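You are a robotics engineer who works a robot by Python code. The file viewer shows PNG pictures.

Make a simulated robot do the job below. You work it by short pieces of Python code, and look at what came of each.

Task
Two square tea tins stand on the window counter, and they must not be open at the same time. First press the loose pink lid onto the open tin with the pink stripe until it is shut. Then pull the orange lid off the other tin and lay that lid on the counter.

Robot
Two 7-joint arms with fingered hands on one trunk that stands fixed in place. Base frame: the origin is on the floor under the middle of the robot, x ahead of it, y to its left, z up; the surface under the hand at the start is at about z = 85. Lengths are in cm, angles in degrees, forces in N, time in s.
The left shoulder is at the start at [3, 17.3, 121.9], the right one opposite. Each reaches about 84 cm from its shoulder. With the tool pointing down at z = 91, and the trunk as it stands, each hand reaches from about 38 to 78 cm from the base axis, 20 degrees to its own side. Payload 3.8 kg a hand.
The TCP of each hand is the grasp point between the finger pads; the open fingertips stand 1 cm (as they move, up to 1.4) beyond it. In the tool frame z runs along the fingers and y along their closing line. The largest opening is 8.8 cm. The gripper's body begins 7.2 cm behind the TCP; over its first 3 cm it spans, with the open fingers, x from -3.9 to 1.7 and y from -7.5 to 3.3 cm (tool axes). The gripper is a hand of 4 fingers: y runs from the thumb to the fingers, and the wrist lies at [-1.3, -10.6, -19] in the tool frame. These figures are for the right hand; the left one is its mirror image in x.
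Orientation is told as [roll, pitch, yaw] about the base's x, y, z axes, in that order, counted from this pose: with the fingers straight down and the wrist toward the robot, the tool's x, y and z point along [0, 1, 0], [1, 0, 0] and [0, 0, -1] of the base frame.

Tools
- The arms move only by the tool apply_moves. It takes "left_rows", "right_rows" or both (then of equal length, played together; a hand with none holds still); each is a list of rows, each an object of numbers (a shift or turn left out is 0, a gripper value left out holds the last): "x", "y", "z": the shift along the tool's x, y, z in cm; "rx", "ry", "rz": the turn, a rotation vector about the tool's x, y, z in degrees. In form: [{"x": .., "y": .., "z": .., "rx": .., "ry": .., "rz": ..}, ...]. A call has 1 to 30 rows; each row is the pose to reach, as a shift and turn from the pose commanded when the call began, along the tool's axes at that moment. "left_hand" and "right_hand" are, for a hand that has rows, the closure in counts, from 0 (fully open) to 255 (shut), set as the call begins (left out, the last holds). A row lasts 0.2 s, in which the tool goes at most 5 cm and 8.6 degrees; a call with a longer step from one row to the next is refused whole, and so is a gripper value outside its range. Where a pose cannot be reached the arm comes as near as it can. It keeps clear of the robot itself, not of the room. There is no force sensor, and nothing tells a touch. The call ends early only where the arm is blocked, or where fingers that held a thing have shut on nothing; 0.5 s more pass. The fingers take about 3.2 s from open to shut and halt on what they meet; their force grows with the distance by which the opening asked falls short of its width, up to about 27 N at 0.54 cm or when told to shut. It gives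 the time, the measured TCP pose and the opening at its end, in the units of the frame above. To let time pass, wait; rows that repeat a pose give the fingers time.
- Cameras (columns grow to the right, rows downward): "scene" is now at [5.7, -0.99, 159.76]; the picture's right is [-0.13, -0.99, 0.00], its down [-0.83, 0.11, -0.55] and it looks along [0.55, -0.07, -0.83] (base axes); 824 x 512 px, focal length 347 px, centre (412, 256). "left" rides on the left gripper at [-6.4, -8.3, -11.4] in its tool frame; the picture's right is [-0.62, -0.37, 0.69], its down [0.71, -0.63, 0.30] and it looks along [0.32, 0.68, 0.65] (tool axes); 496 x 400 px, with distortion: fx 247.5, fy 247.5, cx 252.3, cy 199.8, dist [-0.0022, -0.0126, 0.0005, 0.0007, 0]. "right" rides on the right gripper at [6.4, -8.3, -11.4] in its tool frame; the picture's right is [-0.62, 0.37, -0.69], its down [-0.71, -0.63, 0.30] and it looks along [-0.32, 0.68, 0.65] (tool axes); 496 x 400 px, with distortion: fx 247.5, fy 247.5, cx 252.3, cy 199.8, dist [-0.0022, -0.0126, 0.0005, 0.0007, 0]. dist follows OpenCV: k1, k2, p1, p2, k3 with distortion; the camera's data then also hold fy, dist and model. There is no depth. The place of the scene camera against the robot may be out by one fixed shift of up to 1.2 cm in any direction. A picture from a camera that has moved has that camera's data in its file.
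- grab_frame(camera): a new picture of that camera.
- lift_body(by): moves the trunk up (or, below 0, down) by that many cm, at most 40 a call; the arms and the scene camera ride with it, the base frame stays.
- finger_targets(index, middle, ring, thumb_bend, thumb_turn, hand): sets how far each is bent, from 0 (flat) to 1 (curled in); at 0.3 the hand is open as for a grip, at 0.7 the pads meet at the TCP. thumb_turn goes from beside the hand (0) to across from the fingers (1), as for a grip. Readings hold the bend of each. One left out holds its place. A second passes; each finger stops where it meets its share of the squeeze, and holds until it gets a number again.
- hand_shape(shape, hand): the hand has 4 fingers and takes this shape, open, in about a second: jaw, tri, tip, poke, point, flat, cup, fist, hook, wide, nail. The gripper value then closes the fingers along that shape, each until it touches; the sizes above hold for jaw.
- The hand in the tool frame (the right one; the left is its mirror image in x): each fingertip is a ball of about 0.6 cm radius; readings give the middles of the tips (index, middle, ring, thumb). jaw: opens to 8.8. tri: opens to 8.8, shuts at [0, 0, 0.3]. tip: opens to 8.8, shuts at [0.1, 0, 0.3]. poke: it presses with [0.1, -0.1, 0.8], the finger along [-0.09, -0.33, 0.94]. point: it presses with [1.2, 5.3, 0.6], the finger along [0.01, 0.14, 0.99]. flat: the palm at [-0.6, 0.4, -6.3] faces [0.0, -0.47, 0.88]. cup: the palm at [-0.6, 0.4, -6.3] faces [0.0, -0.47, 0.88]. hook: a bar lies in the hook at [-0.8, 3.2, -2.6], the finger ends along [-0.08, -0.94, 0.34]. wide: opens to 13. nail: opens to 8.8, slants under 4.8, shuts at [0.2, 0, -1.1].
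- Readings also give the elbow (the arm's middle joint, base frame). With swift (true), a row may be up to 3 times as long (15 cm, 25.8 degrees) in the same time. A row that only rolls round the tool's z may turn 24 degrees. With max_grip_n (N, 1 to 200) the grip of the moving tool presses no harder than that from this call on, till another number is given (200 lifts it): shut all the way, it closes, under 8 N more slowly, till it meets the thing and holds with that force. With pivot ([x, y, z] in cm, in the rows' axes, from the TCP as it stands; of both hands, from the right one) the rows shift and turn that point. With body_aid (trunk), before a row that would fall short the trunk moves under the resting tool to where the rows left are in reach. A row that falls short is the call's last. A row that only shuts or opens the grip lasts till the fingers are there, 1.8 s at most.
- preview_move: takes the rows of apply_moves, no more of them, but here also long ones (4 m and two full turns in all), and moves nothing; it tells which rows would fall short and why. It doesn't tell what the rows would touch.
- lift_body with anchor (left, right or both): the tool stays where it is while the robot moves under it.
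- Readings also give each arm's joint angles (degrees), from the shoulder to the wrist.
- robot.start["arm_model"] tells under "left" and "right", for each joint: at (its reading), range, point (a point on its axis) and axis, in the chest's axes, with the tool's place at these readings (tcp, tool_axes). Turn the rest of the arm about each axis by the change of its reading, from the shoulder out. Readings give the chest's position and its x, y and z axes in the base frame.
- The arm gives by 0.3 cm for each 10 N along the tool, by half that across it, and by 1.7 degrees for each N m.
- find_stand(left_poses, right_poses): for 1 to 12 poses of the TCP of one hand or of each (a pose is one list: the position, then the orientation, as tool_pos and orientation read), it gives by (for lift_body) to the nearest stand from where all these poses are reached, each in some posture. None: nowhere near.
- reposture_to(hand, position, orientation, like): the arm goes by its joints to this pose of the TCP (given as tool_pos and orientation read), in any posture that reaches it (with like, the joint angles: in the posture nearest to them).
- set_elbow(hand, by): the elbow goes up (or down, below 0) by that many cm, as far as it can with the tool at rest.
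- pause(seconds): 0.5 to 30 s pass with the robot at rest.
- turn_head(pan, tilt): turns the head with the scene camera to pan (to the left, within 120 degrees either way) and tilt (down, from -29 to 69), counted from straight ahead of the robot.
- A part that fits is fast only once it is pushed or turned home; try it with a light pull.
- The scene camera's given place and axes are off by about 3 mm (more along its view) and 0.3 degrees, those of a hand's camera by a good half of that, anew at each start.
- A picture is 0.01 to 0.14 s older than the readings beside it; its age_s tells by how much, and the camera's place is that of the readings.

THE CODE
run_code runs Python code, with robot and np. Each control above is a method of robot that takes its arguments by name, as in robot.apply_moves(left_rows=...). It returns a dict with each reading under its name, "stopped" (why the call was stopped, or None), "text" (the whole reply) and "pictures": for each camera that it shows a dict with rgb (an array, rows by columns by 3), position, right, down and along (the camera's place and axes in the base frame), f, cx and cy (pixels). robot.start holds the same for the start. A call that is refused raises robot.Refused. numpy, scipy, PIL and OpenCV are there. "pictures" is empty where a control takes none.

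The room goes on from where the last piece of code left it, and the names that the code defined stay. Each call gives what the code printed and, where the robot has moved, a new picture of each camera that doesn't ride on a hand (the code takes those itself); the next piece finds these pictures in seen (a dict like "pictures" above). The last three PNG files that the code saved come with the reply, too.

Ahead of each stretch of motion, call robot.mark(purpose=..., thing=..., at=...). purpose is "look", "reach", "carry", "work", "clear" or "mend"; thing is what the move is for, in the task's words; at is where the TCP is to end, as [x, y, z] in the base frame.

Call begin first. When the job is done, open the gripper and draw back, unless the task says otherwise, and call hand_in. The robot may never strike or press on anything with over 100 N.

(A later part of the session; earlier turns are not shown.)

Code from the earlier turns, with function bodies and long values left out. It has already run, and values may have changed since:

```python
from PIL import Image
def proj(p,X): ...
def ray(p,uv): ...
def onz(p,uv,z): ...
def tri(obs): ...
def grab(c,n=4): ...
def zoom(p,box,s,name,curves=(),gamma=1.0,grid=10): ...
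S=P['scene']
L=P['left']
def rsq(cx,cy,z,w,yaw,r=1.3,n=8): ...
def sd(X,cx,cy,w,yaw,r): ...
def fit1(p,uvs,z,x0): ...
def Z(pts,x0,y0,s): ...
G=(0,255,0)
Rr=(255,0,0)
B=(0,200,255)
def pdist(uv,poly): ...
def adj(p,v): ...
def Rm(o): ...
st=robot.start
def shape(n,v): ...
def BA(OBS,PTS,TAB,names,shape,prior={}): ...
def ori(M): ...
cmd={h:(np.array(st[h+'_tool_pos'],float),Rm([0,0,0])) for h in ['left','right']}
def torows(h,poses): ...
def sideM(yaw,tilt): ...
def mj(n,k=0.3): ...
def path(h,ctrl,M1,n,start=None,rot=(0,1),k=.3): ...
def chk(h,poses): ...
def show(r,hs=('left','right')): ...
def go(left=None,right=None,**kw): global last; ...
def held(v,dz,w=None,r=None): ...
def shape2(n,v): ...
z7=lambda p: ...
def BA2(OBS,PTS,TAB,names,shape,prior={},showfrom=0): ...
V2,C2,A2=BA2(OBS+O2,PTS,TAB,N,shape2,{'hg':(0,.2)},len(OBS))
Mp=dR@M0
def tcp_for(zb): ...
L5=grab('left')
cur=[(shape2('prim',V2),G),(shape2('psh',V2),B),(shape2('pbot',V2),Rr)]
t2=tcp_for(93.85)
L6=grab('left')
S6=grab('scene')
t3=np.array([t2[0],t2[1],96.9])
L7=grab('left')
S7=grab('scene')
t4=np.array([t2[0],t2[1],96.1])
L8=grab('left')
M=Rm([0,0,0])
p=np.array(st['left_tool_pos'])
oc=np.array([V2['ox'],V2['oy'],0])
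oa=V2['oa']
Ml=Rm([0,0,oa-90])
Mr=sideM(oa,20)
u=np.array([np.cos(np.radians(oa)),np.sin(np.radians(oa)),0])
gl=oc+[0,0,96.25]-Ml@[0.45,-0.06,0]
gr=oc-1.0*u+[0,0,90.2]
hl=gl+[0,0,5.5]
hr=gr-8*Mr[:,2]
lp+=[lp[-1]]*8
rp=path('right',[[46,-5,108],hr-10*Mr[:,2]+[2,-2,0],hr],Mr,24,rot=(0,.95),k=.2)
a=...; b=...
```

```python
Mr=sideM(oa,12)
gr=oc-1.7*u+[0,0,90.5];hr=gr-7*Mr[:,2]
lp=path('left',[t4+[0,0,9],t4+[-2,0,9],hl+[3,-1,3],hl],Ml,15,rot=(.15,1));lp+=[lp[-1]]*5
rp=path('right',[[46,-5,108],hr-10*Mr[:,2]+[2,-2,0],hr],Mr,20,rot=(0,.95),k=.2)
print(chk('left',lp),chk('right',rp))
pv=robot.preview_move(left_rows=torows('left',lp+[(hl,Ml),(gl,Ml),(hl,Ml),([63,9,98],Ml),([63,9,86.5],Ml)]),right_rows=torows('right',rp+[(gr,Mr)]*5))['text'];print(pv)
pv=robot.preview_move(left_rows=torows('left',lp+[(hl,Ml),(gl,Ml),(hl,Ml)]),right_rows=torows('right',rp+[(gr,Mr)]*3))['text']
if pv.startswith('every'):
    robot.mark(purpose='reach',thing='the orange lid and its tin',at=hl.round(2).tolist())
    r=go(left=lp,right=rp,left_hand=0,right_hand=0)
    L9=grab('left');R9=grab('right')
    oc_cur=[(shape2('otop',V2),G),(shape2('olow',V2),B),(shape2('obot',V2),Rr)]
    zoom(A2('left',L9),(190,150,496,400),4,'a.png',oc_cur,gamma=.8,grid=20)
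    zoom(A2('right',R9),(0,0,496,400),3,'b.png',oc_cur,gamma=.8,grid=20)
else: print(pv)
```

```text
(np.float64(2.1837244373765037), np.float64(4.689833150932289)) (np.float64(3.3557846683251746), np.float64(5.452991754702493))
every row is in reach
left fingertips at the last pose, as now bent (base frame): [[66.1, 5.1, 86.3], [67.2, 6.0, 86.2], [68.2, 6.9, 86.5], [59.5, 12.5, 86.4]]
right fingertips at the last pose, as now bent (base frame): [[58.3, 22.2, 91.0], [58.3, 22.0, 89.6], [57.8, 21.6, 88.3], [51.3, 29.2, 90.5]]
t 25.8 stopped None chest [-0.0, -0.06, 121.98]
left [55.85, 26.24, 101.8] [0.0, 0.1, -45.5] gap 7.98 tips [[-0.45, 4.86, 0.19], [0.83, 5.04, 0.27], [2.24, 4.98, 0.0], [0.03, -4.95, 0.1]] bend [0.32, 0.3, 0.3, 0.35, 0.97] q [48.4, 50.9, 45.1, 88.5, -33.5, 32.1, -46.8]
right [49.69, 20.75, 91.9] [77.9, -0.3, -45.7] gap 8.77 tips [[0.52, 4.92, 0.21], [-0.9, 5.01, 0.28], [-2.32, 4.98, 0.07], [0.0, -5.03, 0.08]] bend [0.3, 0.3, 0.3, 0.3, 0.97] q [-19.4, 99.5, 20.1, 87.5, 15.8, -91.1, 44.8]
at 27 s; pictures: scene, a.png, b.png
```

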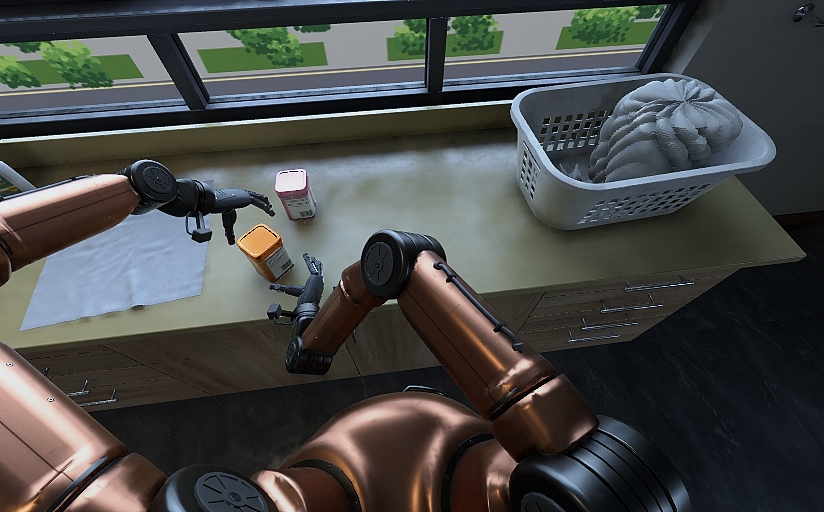

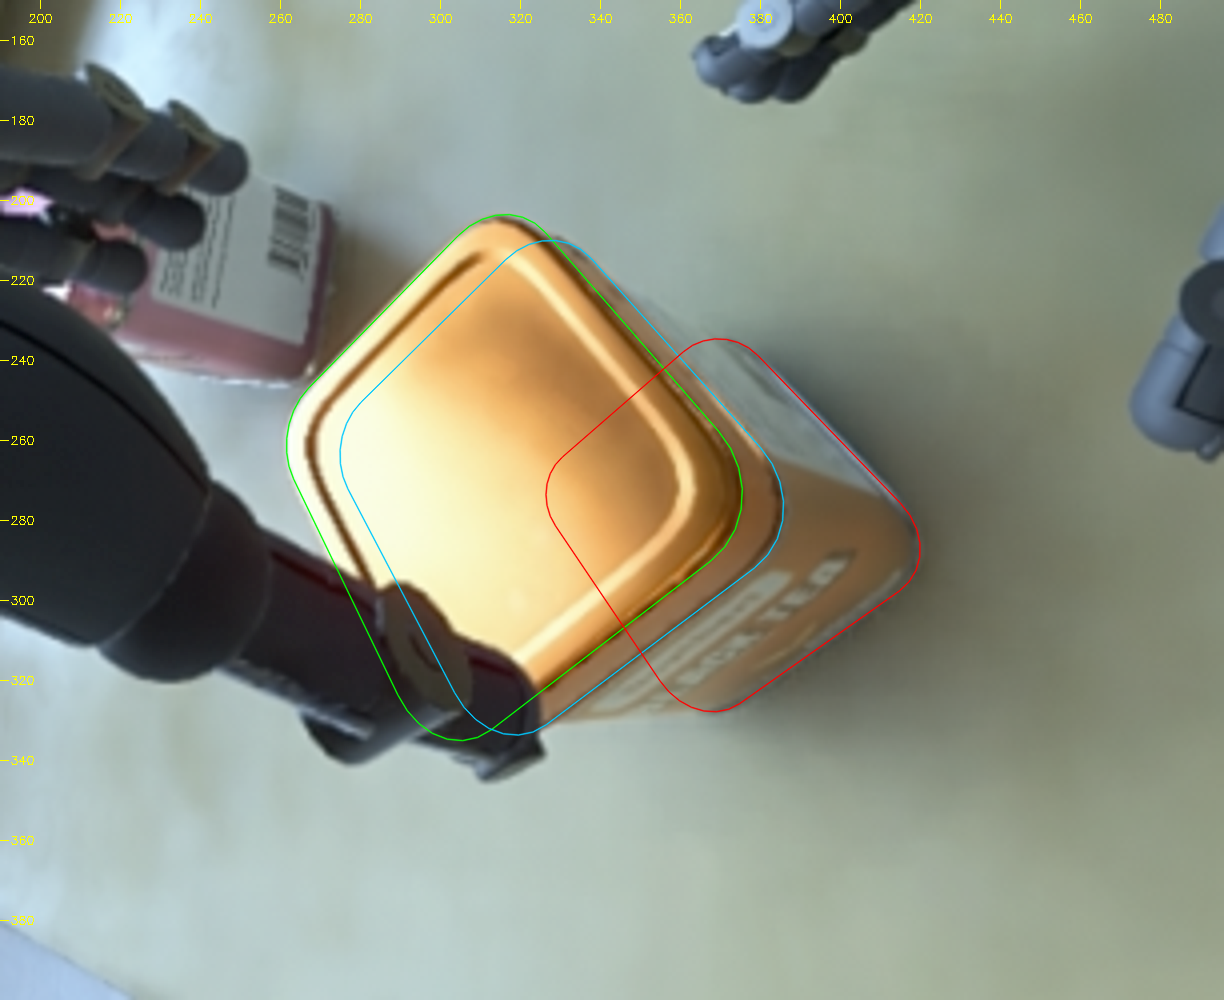

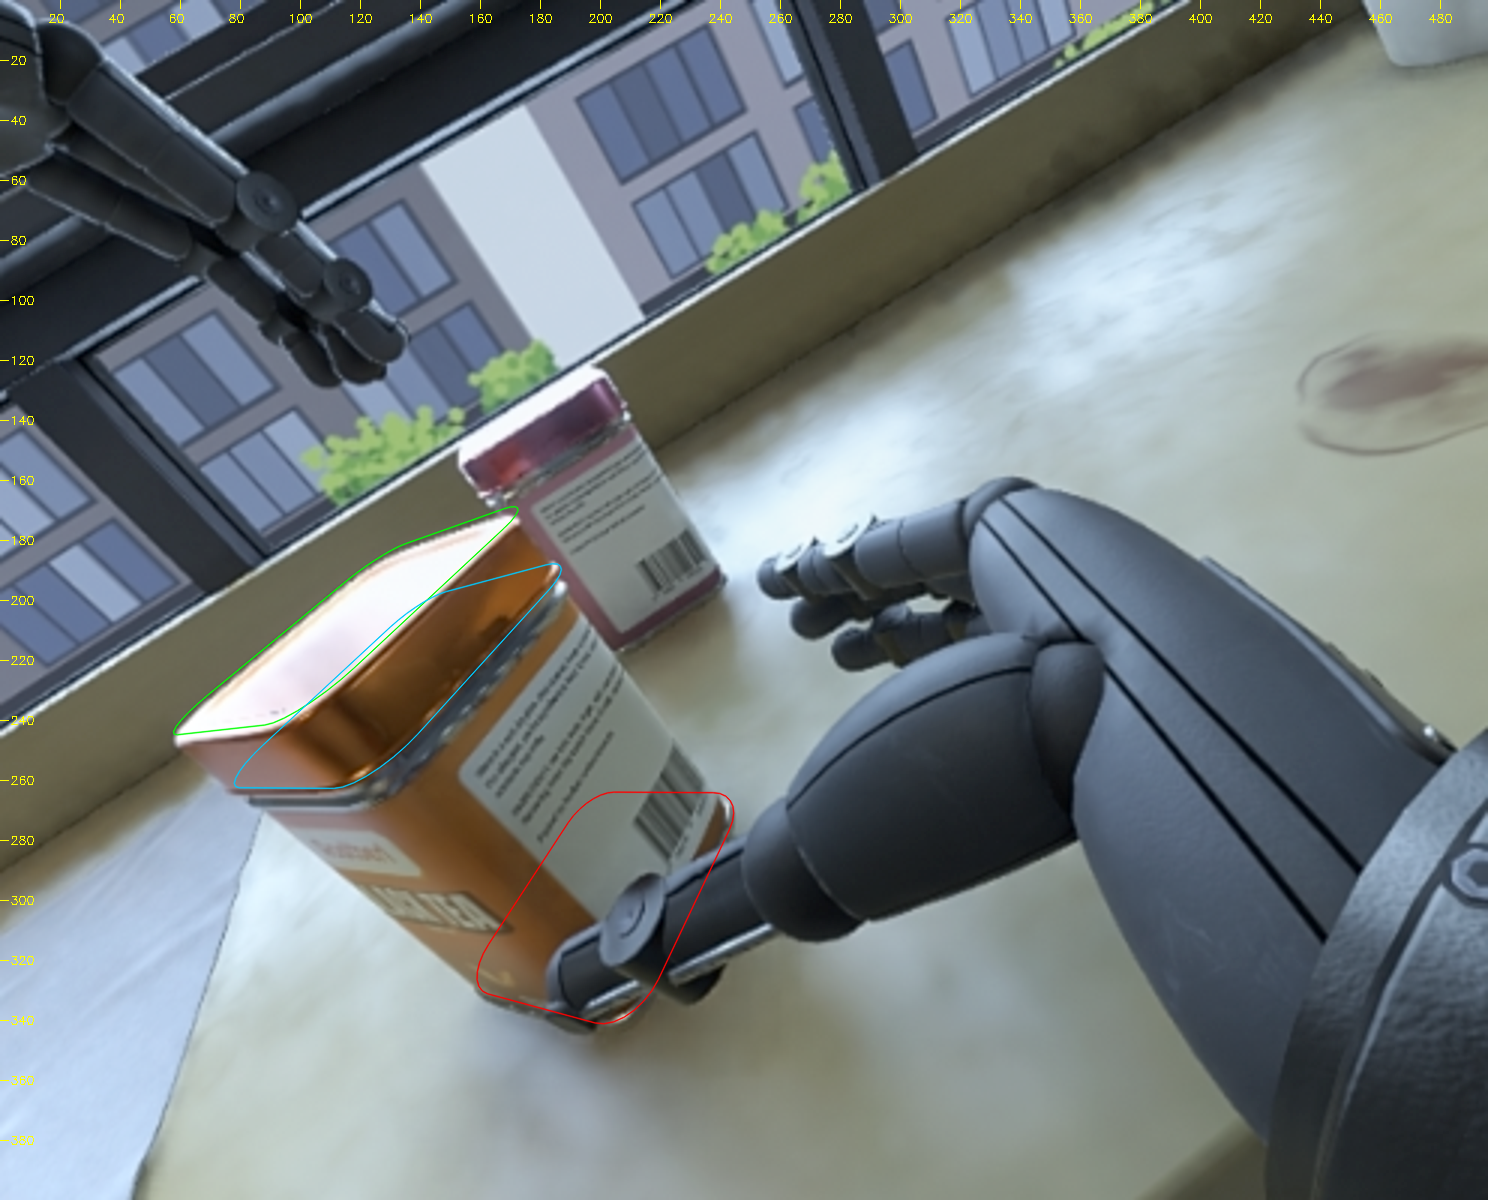

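```python
def closed(v): return [(rsq(v['px'],v['py'],v['zt']+v['Ho'],v['wl'],v['pa'],v['r']),G),(rsq(v['px'],v['py'],v['zt']+v['Ho']-v['hl'],v['wl'],v['pa'],v['r']),B),(shape2('pbot',v),Rr)]
R9=grab('right',8)
a=zoom(A2('right',R9),(145,112,250,225),8,None,gamma=.7);b=zoom(A2('right',R9),(145,112,250,225),8,None,closed(V2),gamma=.7)
Image.fromarray(np.hstack([a,b])).save('a.png')
zoom(R9,(50,160,200,290),8,'b.png',gamma=.7)
print({k:v for k,v in L9.items() if k=='position'},hl+Ml@[-6.4,-8.35,-11.4],R9['position'],hr+Mr@[6.4,-8.35,-11.4])
```

```text
{'position': array([ 45.35,  27.71, 113.25])} [ 45.32791151  27.8934711  113.15      ] [ 36.81  19.89 100.47] [ 37.03546432  19.90055662 100.58571976]
at 30 s; pictures: a.png, b.png
```

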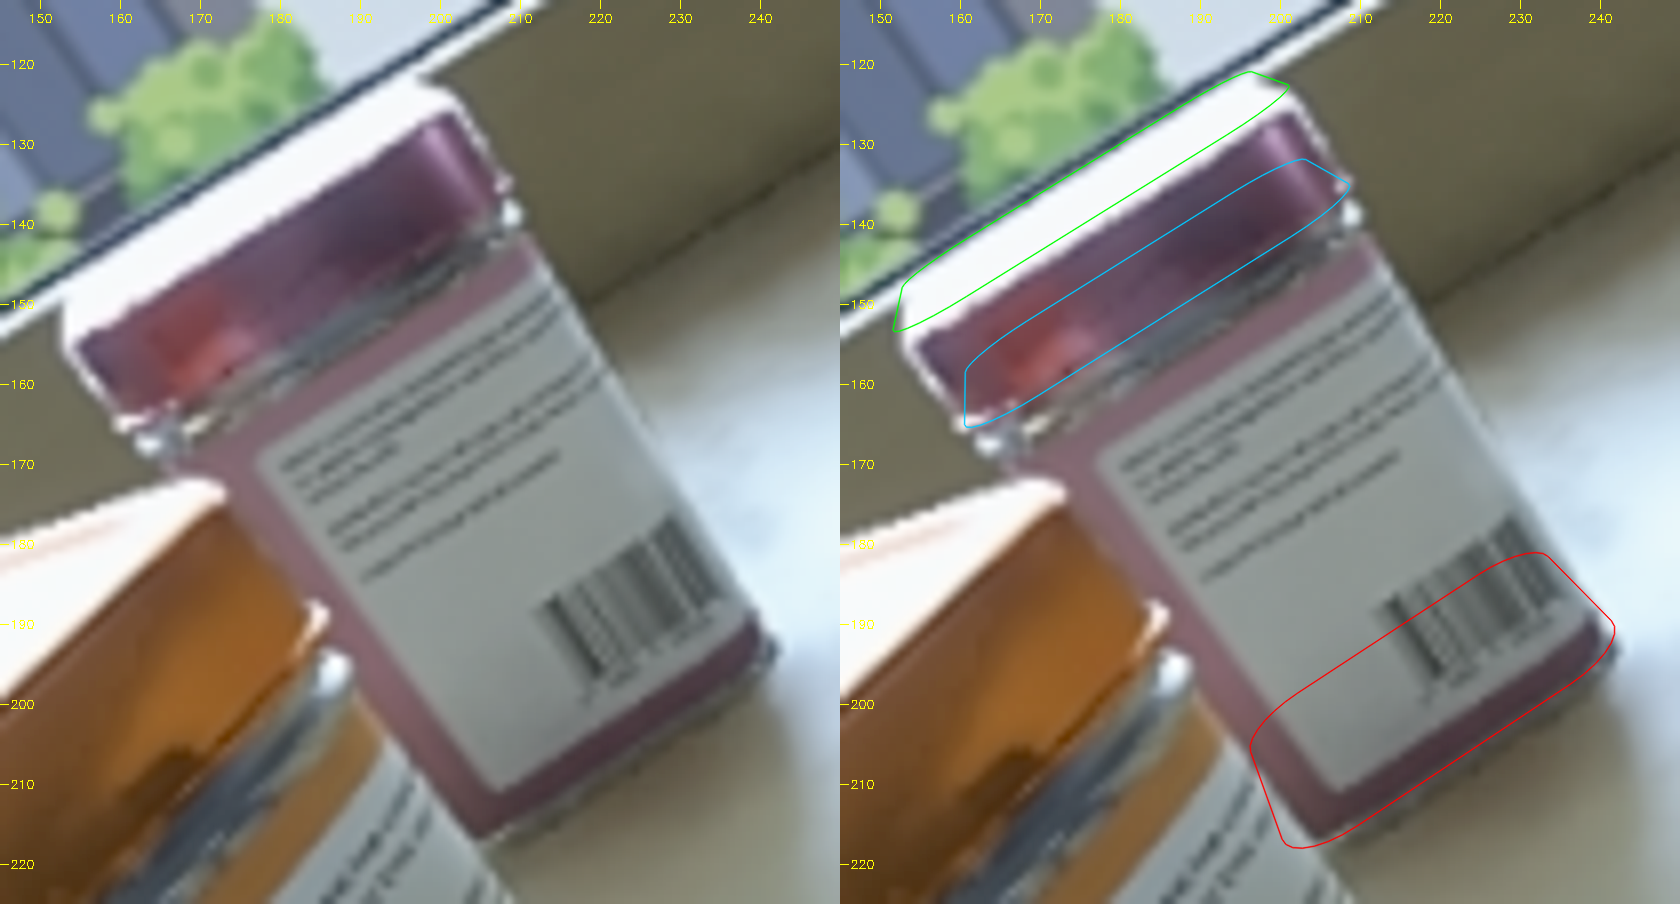

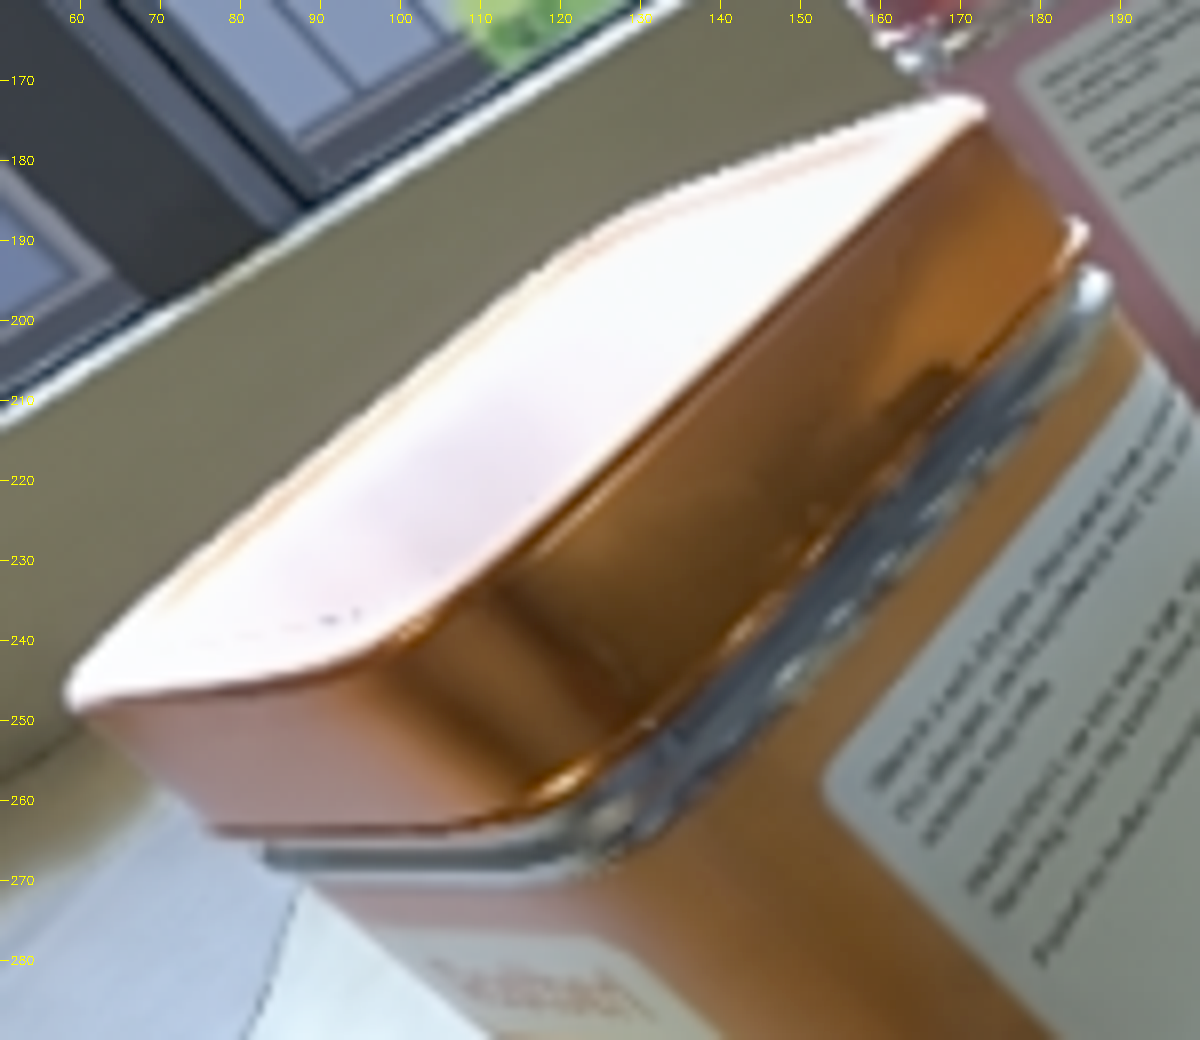

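```python
gr2=gr+[0.17,0,0];gl2=gl+[-0.05,0.13,-0.1]
robot.mark(purpose='reach',thing='the orange lid and its tin',at=gl2.round(2).tolist())
r=go(left=path('left',[gl2+[0,0,3],gl2],Ml,7),right=path('right',[gr2-3*Mr[:,2],gr2],Mr,7))
L10=grab('left',2);R10=grab('right',2)
zoom(A2('left',L10),(190,120,496,400),4,'a.png',oc_cur,gamma=.8,grid=20)
zoom(A2('right',R10),(60,100,380,400),4,'b.png',oc_cur,gamma=.8,grid=20)
```

```text
t 32.6 stopped None chest [-0.01, -0.06, 121.98]
left [55.67, 26.43, 96.3] [0.0, 0.1, -45.5] gap 7.98 tips [[-0.45, 4.86, 0.19], [0.83, 5.04, 0.27], [2.24, 4.98, 0.0], [0.03, -4.95, 0.1]] bend [0.32, 0.3, 0.3, 0.35, 0.97] q [48.3, 56.7, 41.8, 87.5, -35.7, 27.6, -48.8]
right [54.98, 25.52, 90.52] [77.9, -0.3, -45.7] gap 8.77 tips [[0.52, 4.92, 0.21], [-0.9, 5.01, 0.28], [-2.32, 4.98, 0.07], [0.0, -5.03, 0.08]] bend [0.3, 0.3, 0.3, 0.3, 0.97] q [-23.6, 107.1, 21.8, 64.0, 17.3, -77.1, 39.6]
at 33 s; pictures: scene, a.png, b.png
```

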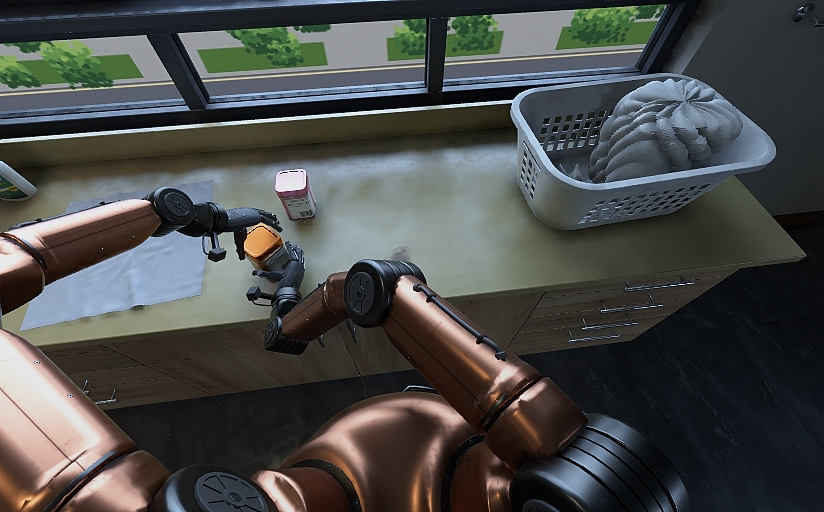

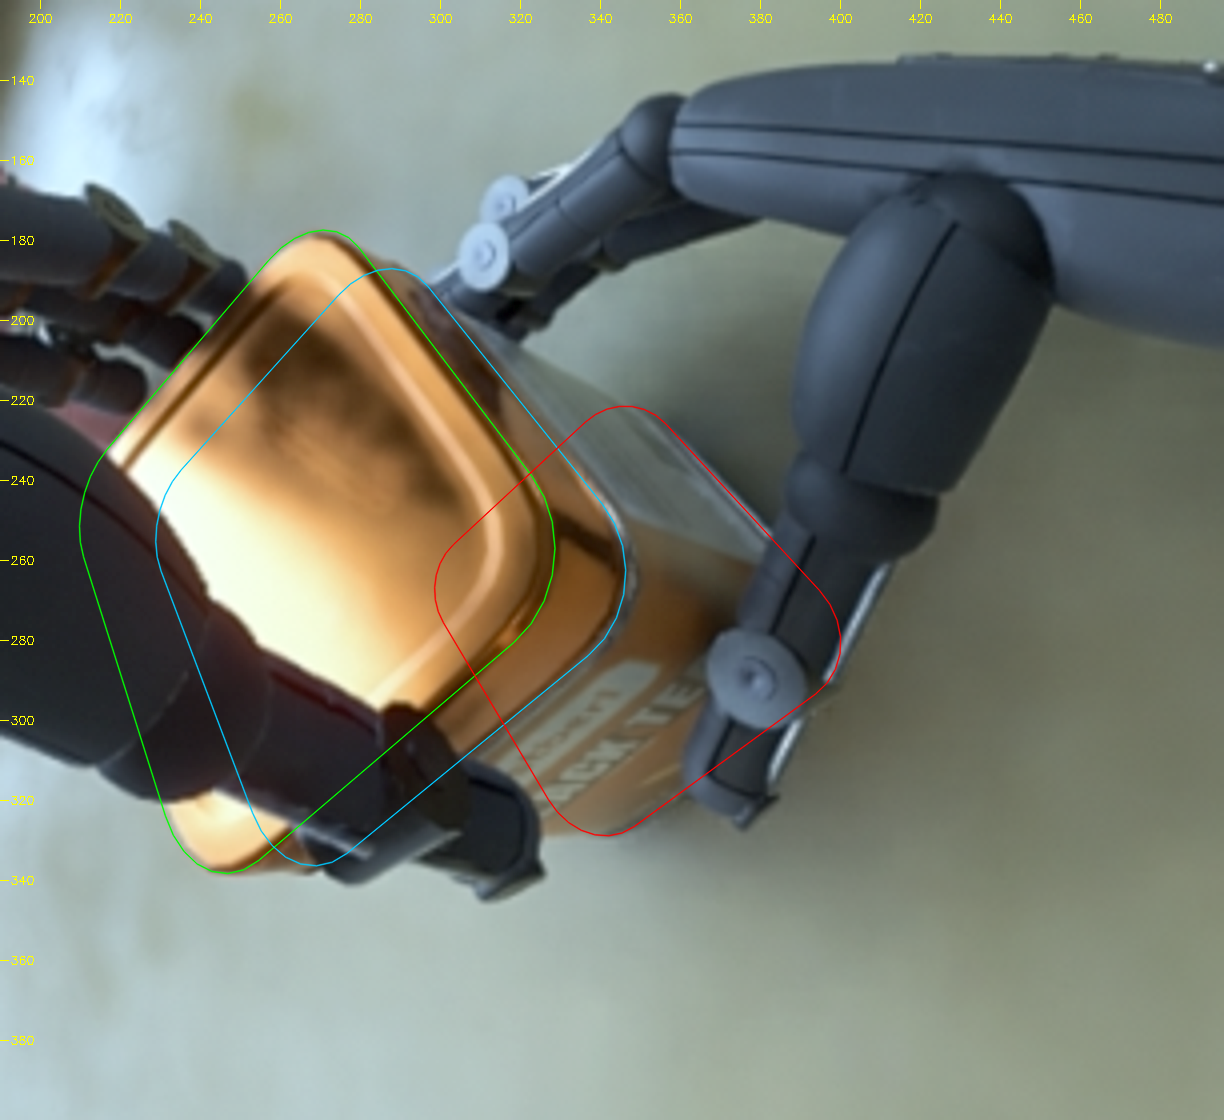

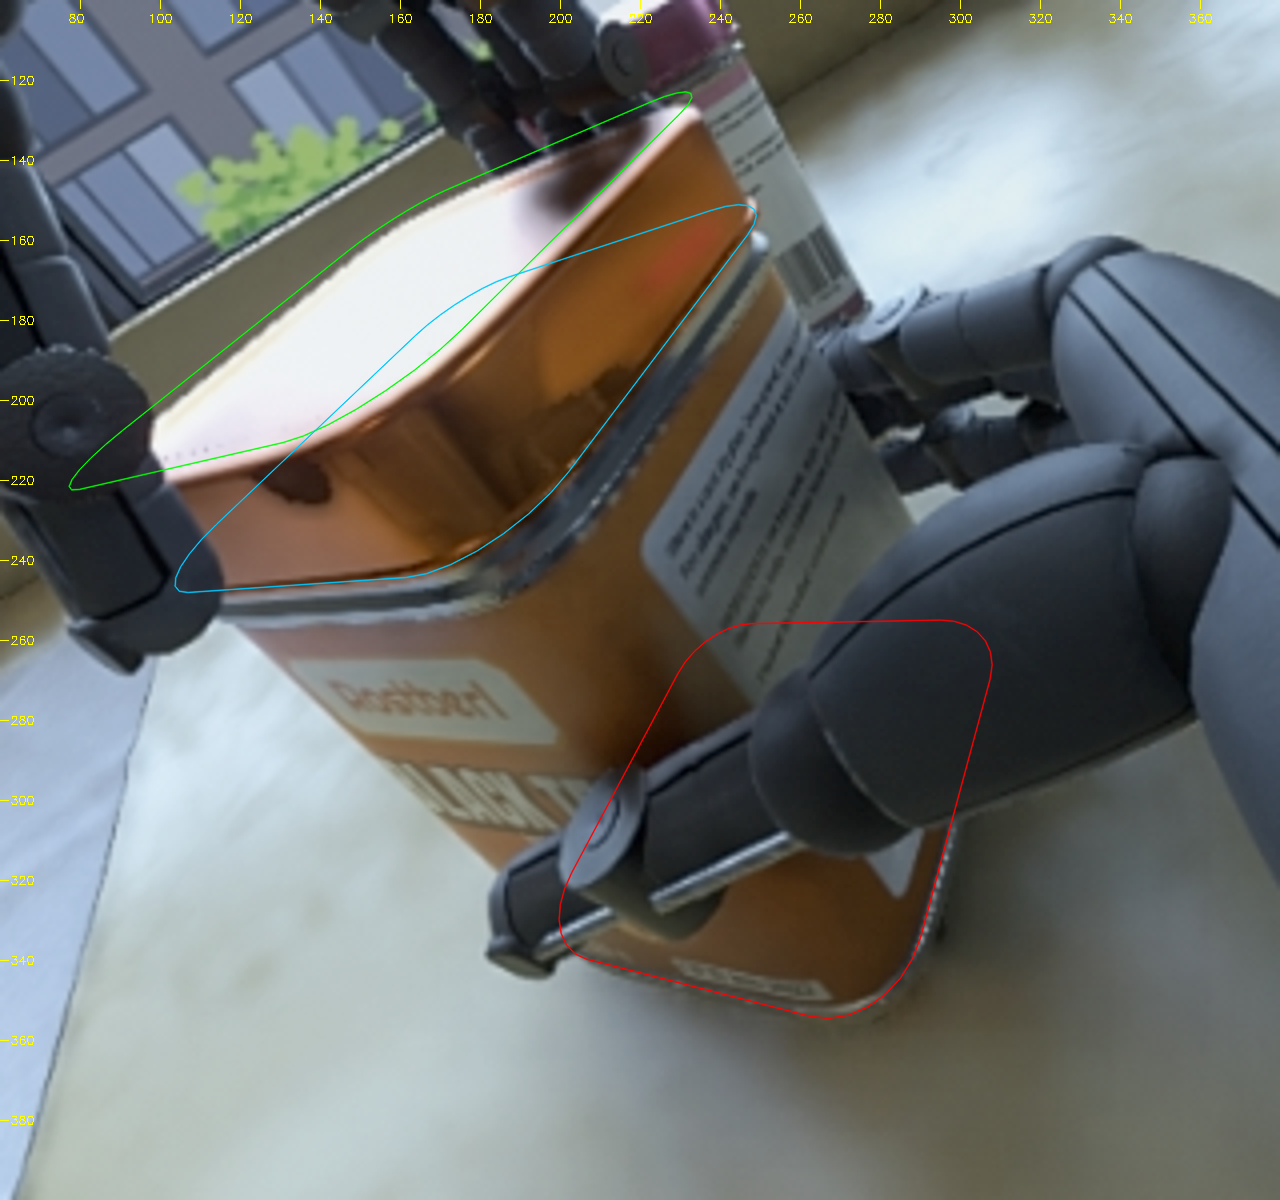

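```python
robot.mark(purpose='reach',thing='grip the orange lid and hold its tin',at=gl2.round(2).tolist())
r=go(left=[cmd['left']],right=[cmd['right']],left_hand=255,right_hand=255)
L11=grab('left',2);R11=grab('right',2)
zoom(A2('left',L11),(190,120,496,400),4,'a.png',oc_cur,gamma=.8,grid=20)
zoom(A2('right',R11),(60,100,380,400),4,'b.png',oc_cur,gamma=.8,grid=20)
```

```text
t 35.0 stopped None chest [-0.01, -0.05, 121.98]
left [55.68, 26.46, 96.25] [0.2, 0.4, -45.5] gap 7.52 tips [[-0.5, 4.34, 0.28], [0.88, 4.33, 0.43], [2.38, 4.39, 0.0], [-0.08, -4.37, 0.22]] bend [0.36, 0.35, 0.36, 0.43, 0.98] q [48.2, 56.7, 41.6, 87.3, -35.7, 27.7, -48.8]
right [54.97, 25.54, 90.53] [77.9, -0.4, -45.6] gap 6.8 tips [[0.54, 3.92, 0.28], [-0.8, 3.99, 0.3], [-2.33, 3.76, -0.01], [0.03, -4.03, 0.36]] bend [0.4, 0.4, 0.41, 0.42, 0.99] q [-23.6, 107.1, 21.7, 64.0, 17.2, -77.1, 39.6]
at 35 s; pictures: scene, a.png, b.png
```

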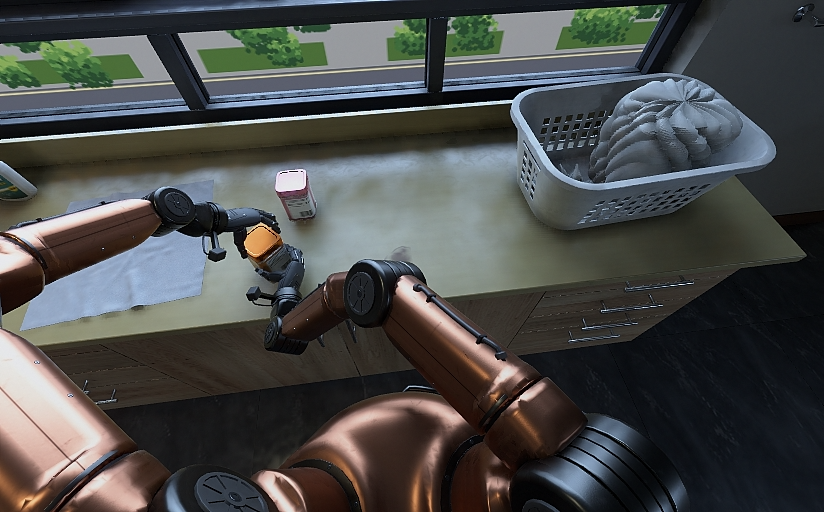

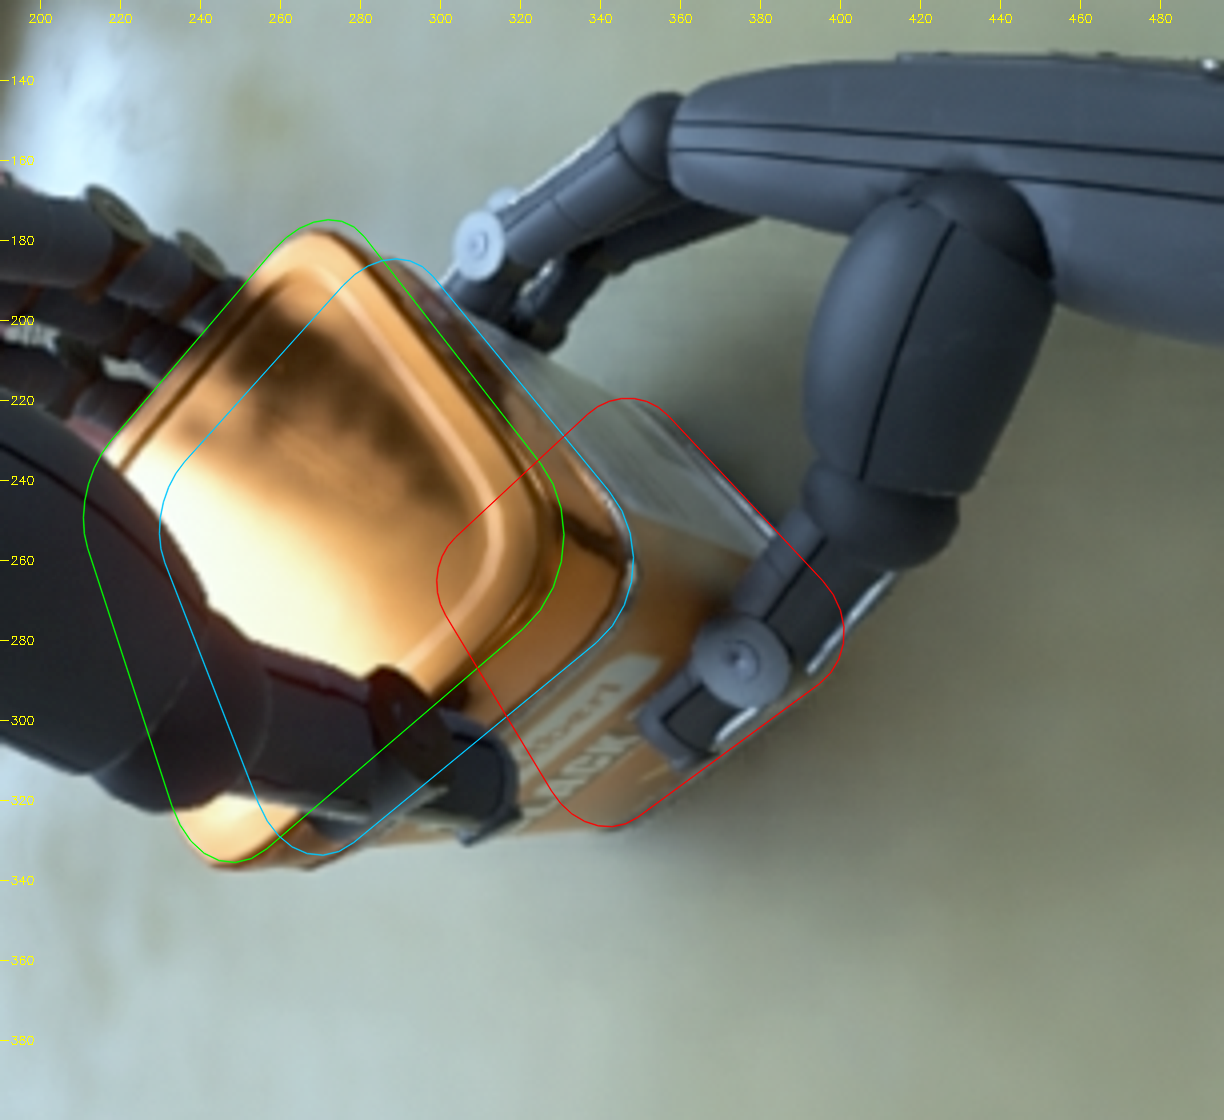

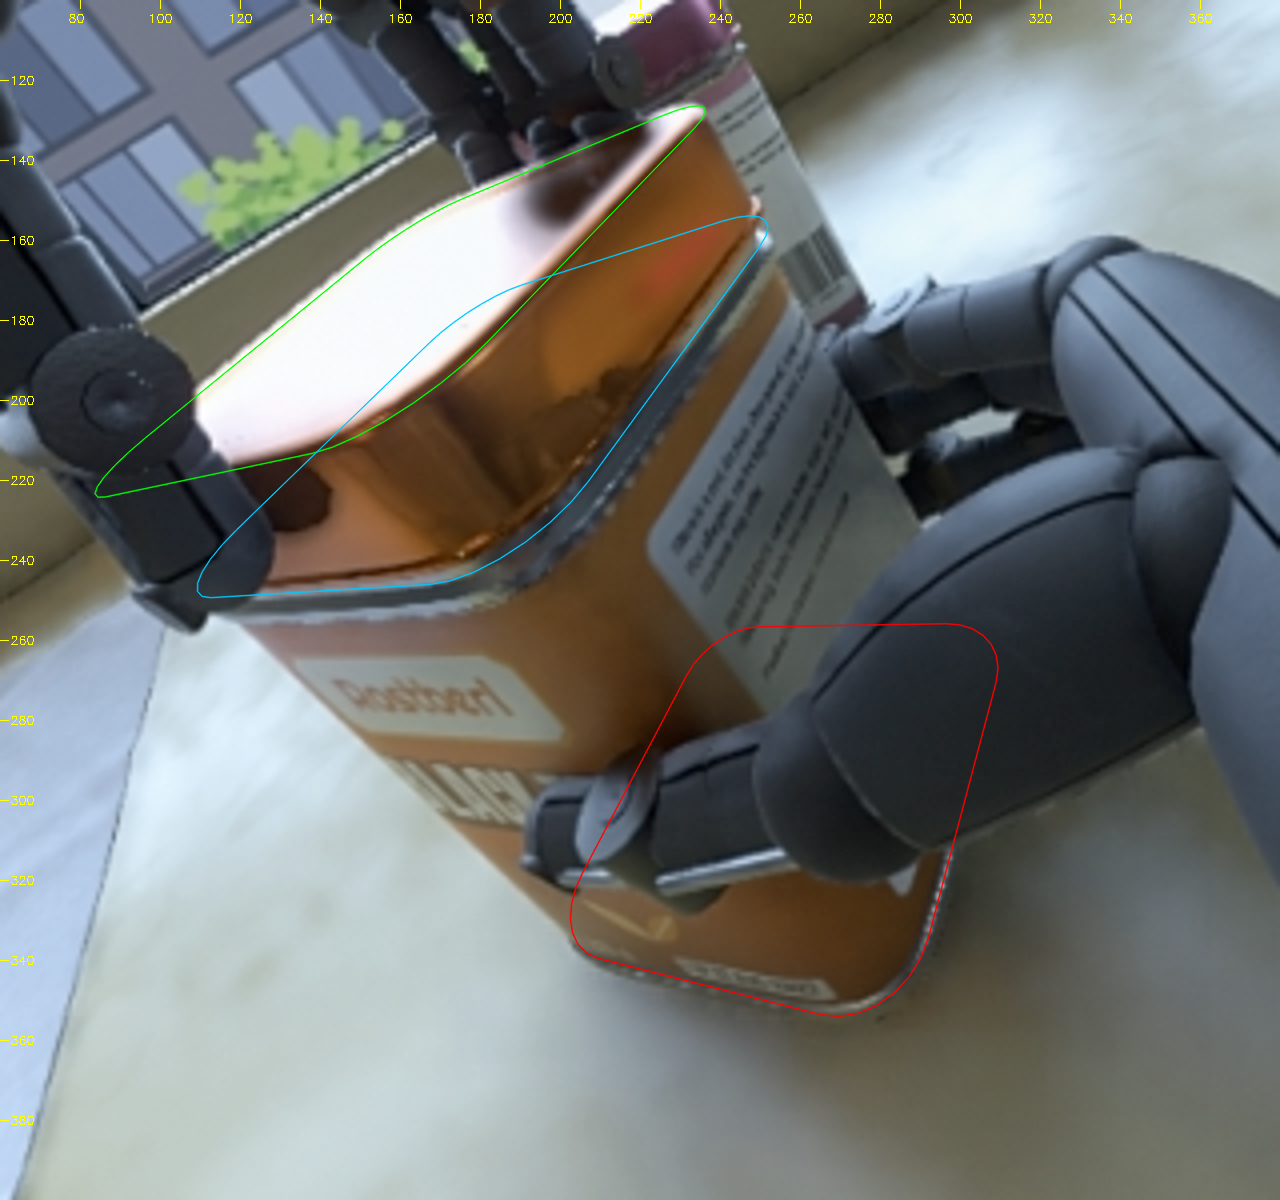

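```python
up=gl2+[0,0,3.6]
robot.mark(purpose='work',thing='pull the orange lid off its tin',at=up.round(2).tolist())
r=go(left=[(gl2+[0,0,d],Ml) for d in (0.2,0.5,0.8,1.1,1.45,1.85,2.3,2.8,3.3,3.6)])
show(r,['right'])
L12=grab('left',2);R12=grab('right',2)
zoom(A2('left',L12),(190,120,496,400),4,'a.png',oc_cur[2:],gamma=.8,grid=20)
zoom(A2('right',R12),(0,40,380,400),3,'b.png',oc_cur[2:],gamma=.8,grid=20)
```

```text
t 37.2 stopped None chest [-0.01, -0.06, 121.98]
left [55.69, 26.23, 99.67] [0.3, 0.0, -45.4] gap 7.53 tips [[-0.5, 4.34, 0.28], [0.88, 4.33, 0.43], [2.38, 4.39, 0.0], [-0.08, -4.37, 0.22]] bend [0.36, 0.35, 0.35, 0.43, 0.98] q [48.3, 52.6, 43.5, 88.6, -33.8, 30.2, -47.8]
t 37.2 stopped None chest [-0.01, -0.06, 121.98]
right [54.97, 25.53, 90.53] [77.9, -0.4, -45.7] gap 6.8 tips [[0.54, 3.92, 0.28], [-0.97, 3.93, 0.31], [-2.33, 3.76, -0.01], [0.03, -4.03, 0.36]] bend [0.4, 0.4, 0.41, 0.42, 0.98] q [-23.7, 107.1, 21.7, 64.0, 17.3, -77.1, 39.5]
at 37 s; pictures: scene, a.png, b.png
```

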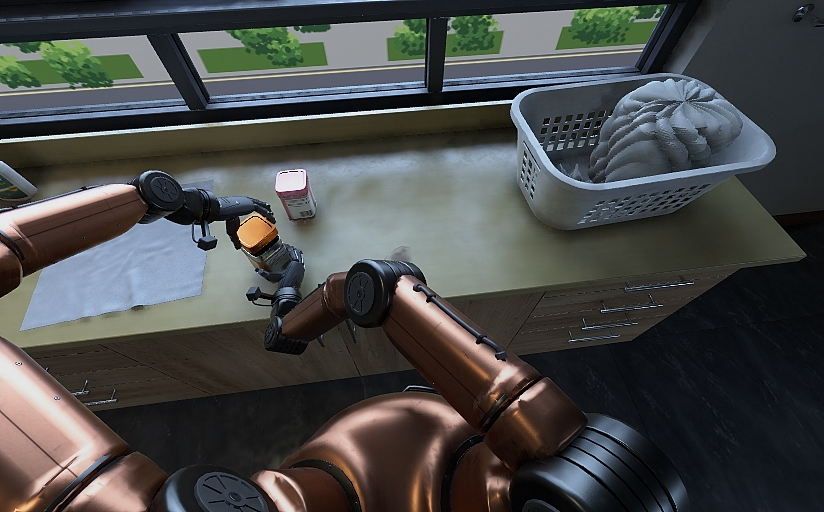

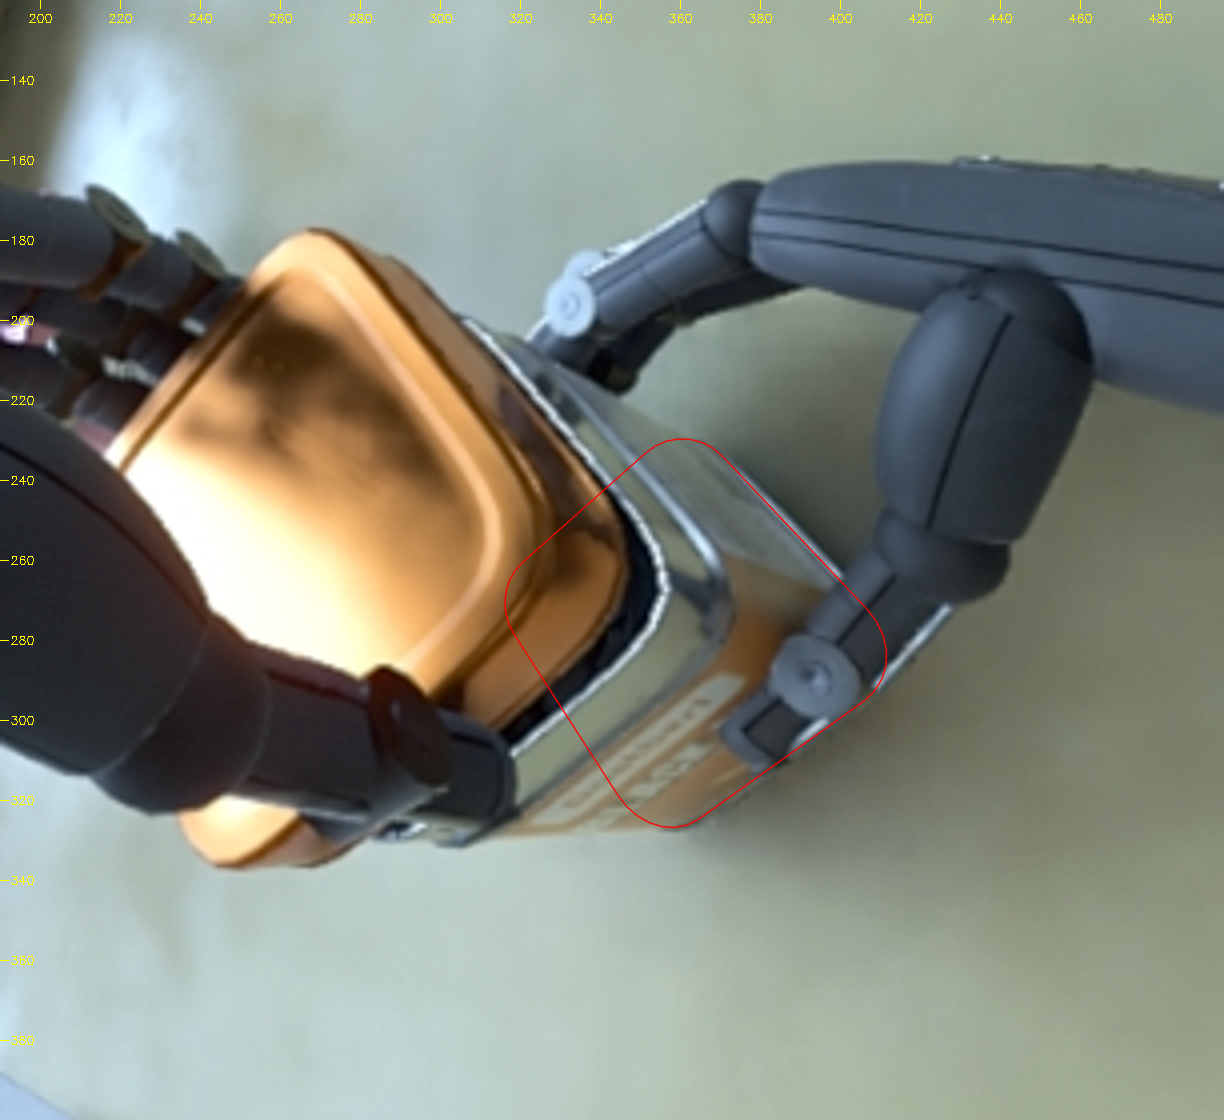

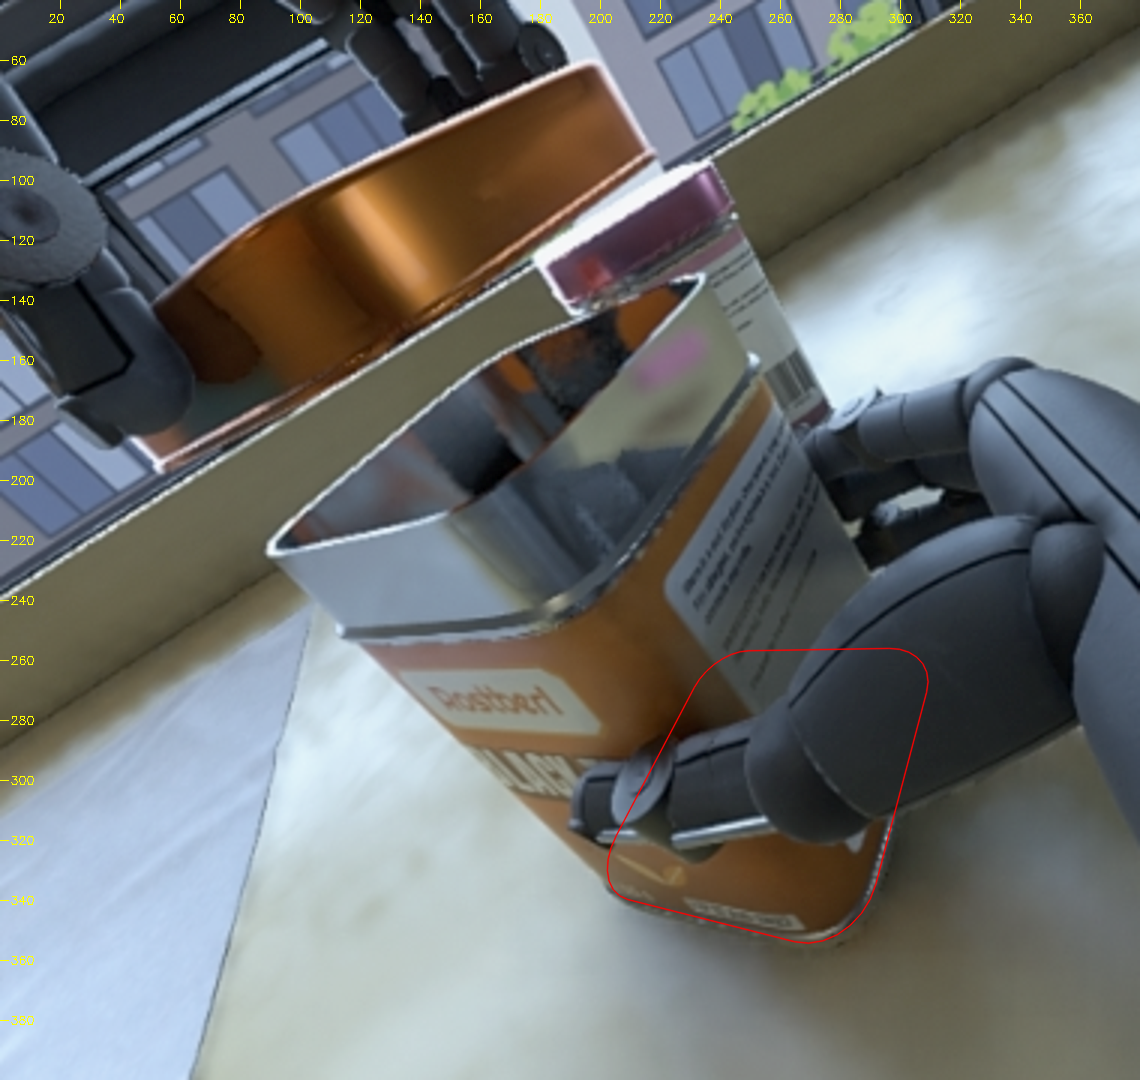

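```python
dst=np.array([64.5,7,86.42])
lp=path('left',[[60,17,102],[64.5,7,101],[64.5,7,93],dst],Ml,14,k=.38)
print(chk('left',lp));print([np.round(p[0],1).tolist() for p in lp])
pv=robot.preview_move(left_rows=torows('left',lp))['text'];print(pv)
if pv.startswith('every'):
    robot.mark(purpose='carry',thing='the orange lid to the counter',at=dst.tolist())
    r=go(left=lp)
    L13=grab('left',2);R13=grab('right',2)
    c=dst+Ml@[.45,-.06,0];lc=[(rsq(c[0],c[1],V2['zt'],V2['wl'],oa,1.4),Rr)]
    zoom(A2('left',L13),(190,120,496,400),4,'a.png',lc,gamma=.8,grid=20)
    zoom(A2('right',R13),(120,60,496,400),4,'b.png',lc,gamma=.8,grid=20)
```

```text
(np.float64(3.048022030665208), np.float64(0.0))
[[55.9, 26.1, 99.8], [56.4, 24.9, 100.1], [57.2, 23.1, 100.4], [58.3, 20.7, 100.6], [59.5, 18.0, 100.6], [60.8, 15.3, 100.3], [62.0, 12.6, 99.4], [63.0, 10.2, 97.8], [63.8, 8.5, 95.5], [64.3, 7.5, 92.8], [64.5, 7.1, 90.2], [64.5, 7.0, 88.2], [64.5, 7.0, 86.9], [64.5, 7.0, 86.4]]
every row is in reach
left fingertips at the last pose, as now bent (base frame): [[67.2, 3.4, 86.2], [68.2, 4.4, 86.1], [69.2, 5.4, 86.5], [61.4, 10.0, 86.3]]
t 40.4 stopped None chest [-0.01, -0.07, 121.94]
left [64.61, 7.04, 86.49] [0.3, 0.0, -45.4] gap 7.54 tips [[-0.5, 4.34, 0.28], [0.86, 4.52, 0.44], [2.36, 4.55, -0.03], [0.04, -4.47, 0.24]] bend [0.36, 0.35, 0.35, 0.43, 0.98] q [18.1, 81.6, 29.9, 59.3, -41.4, 22.3, -33.2]
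at 40 s; pictures: scene, a.png, b.png
```

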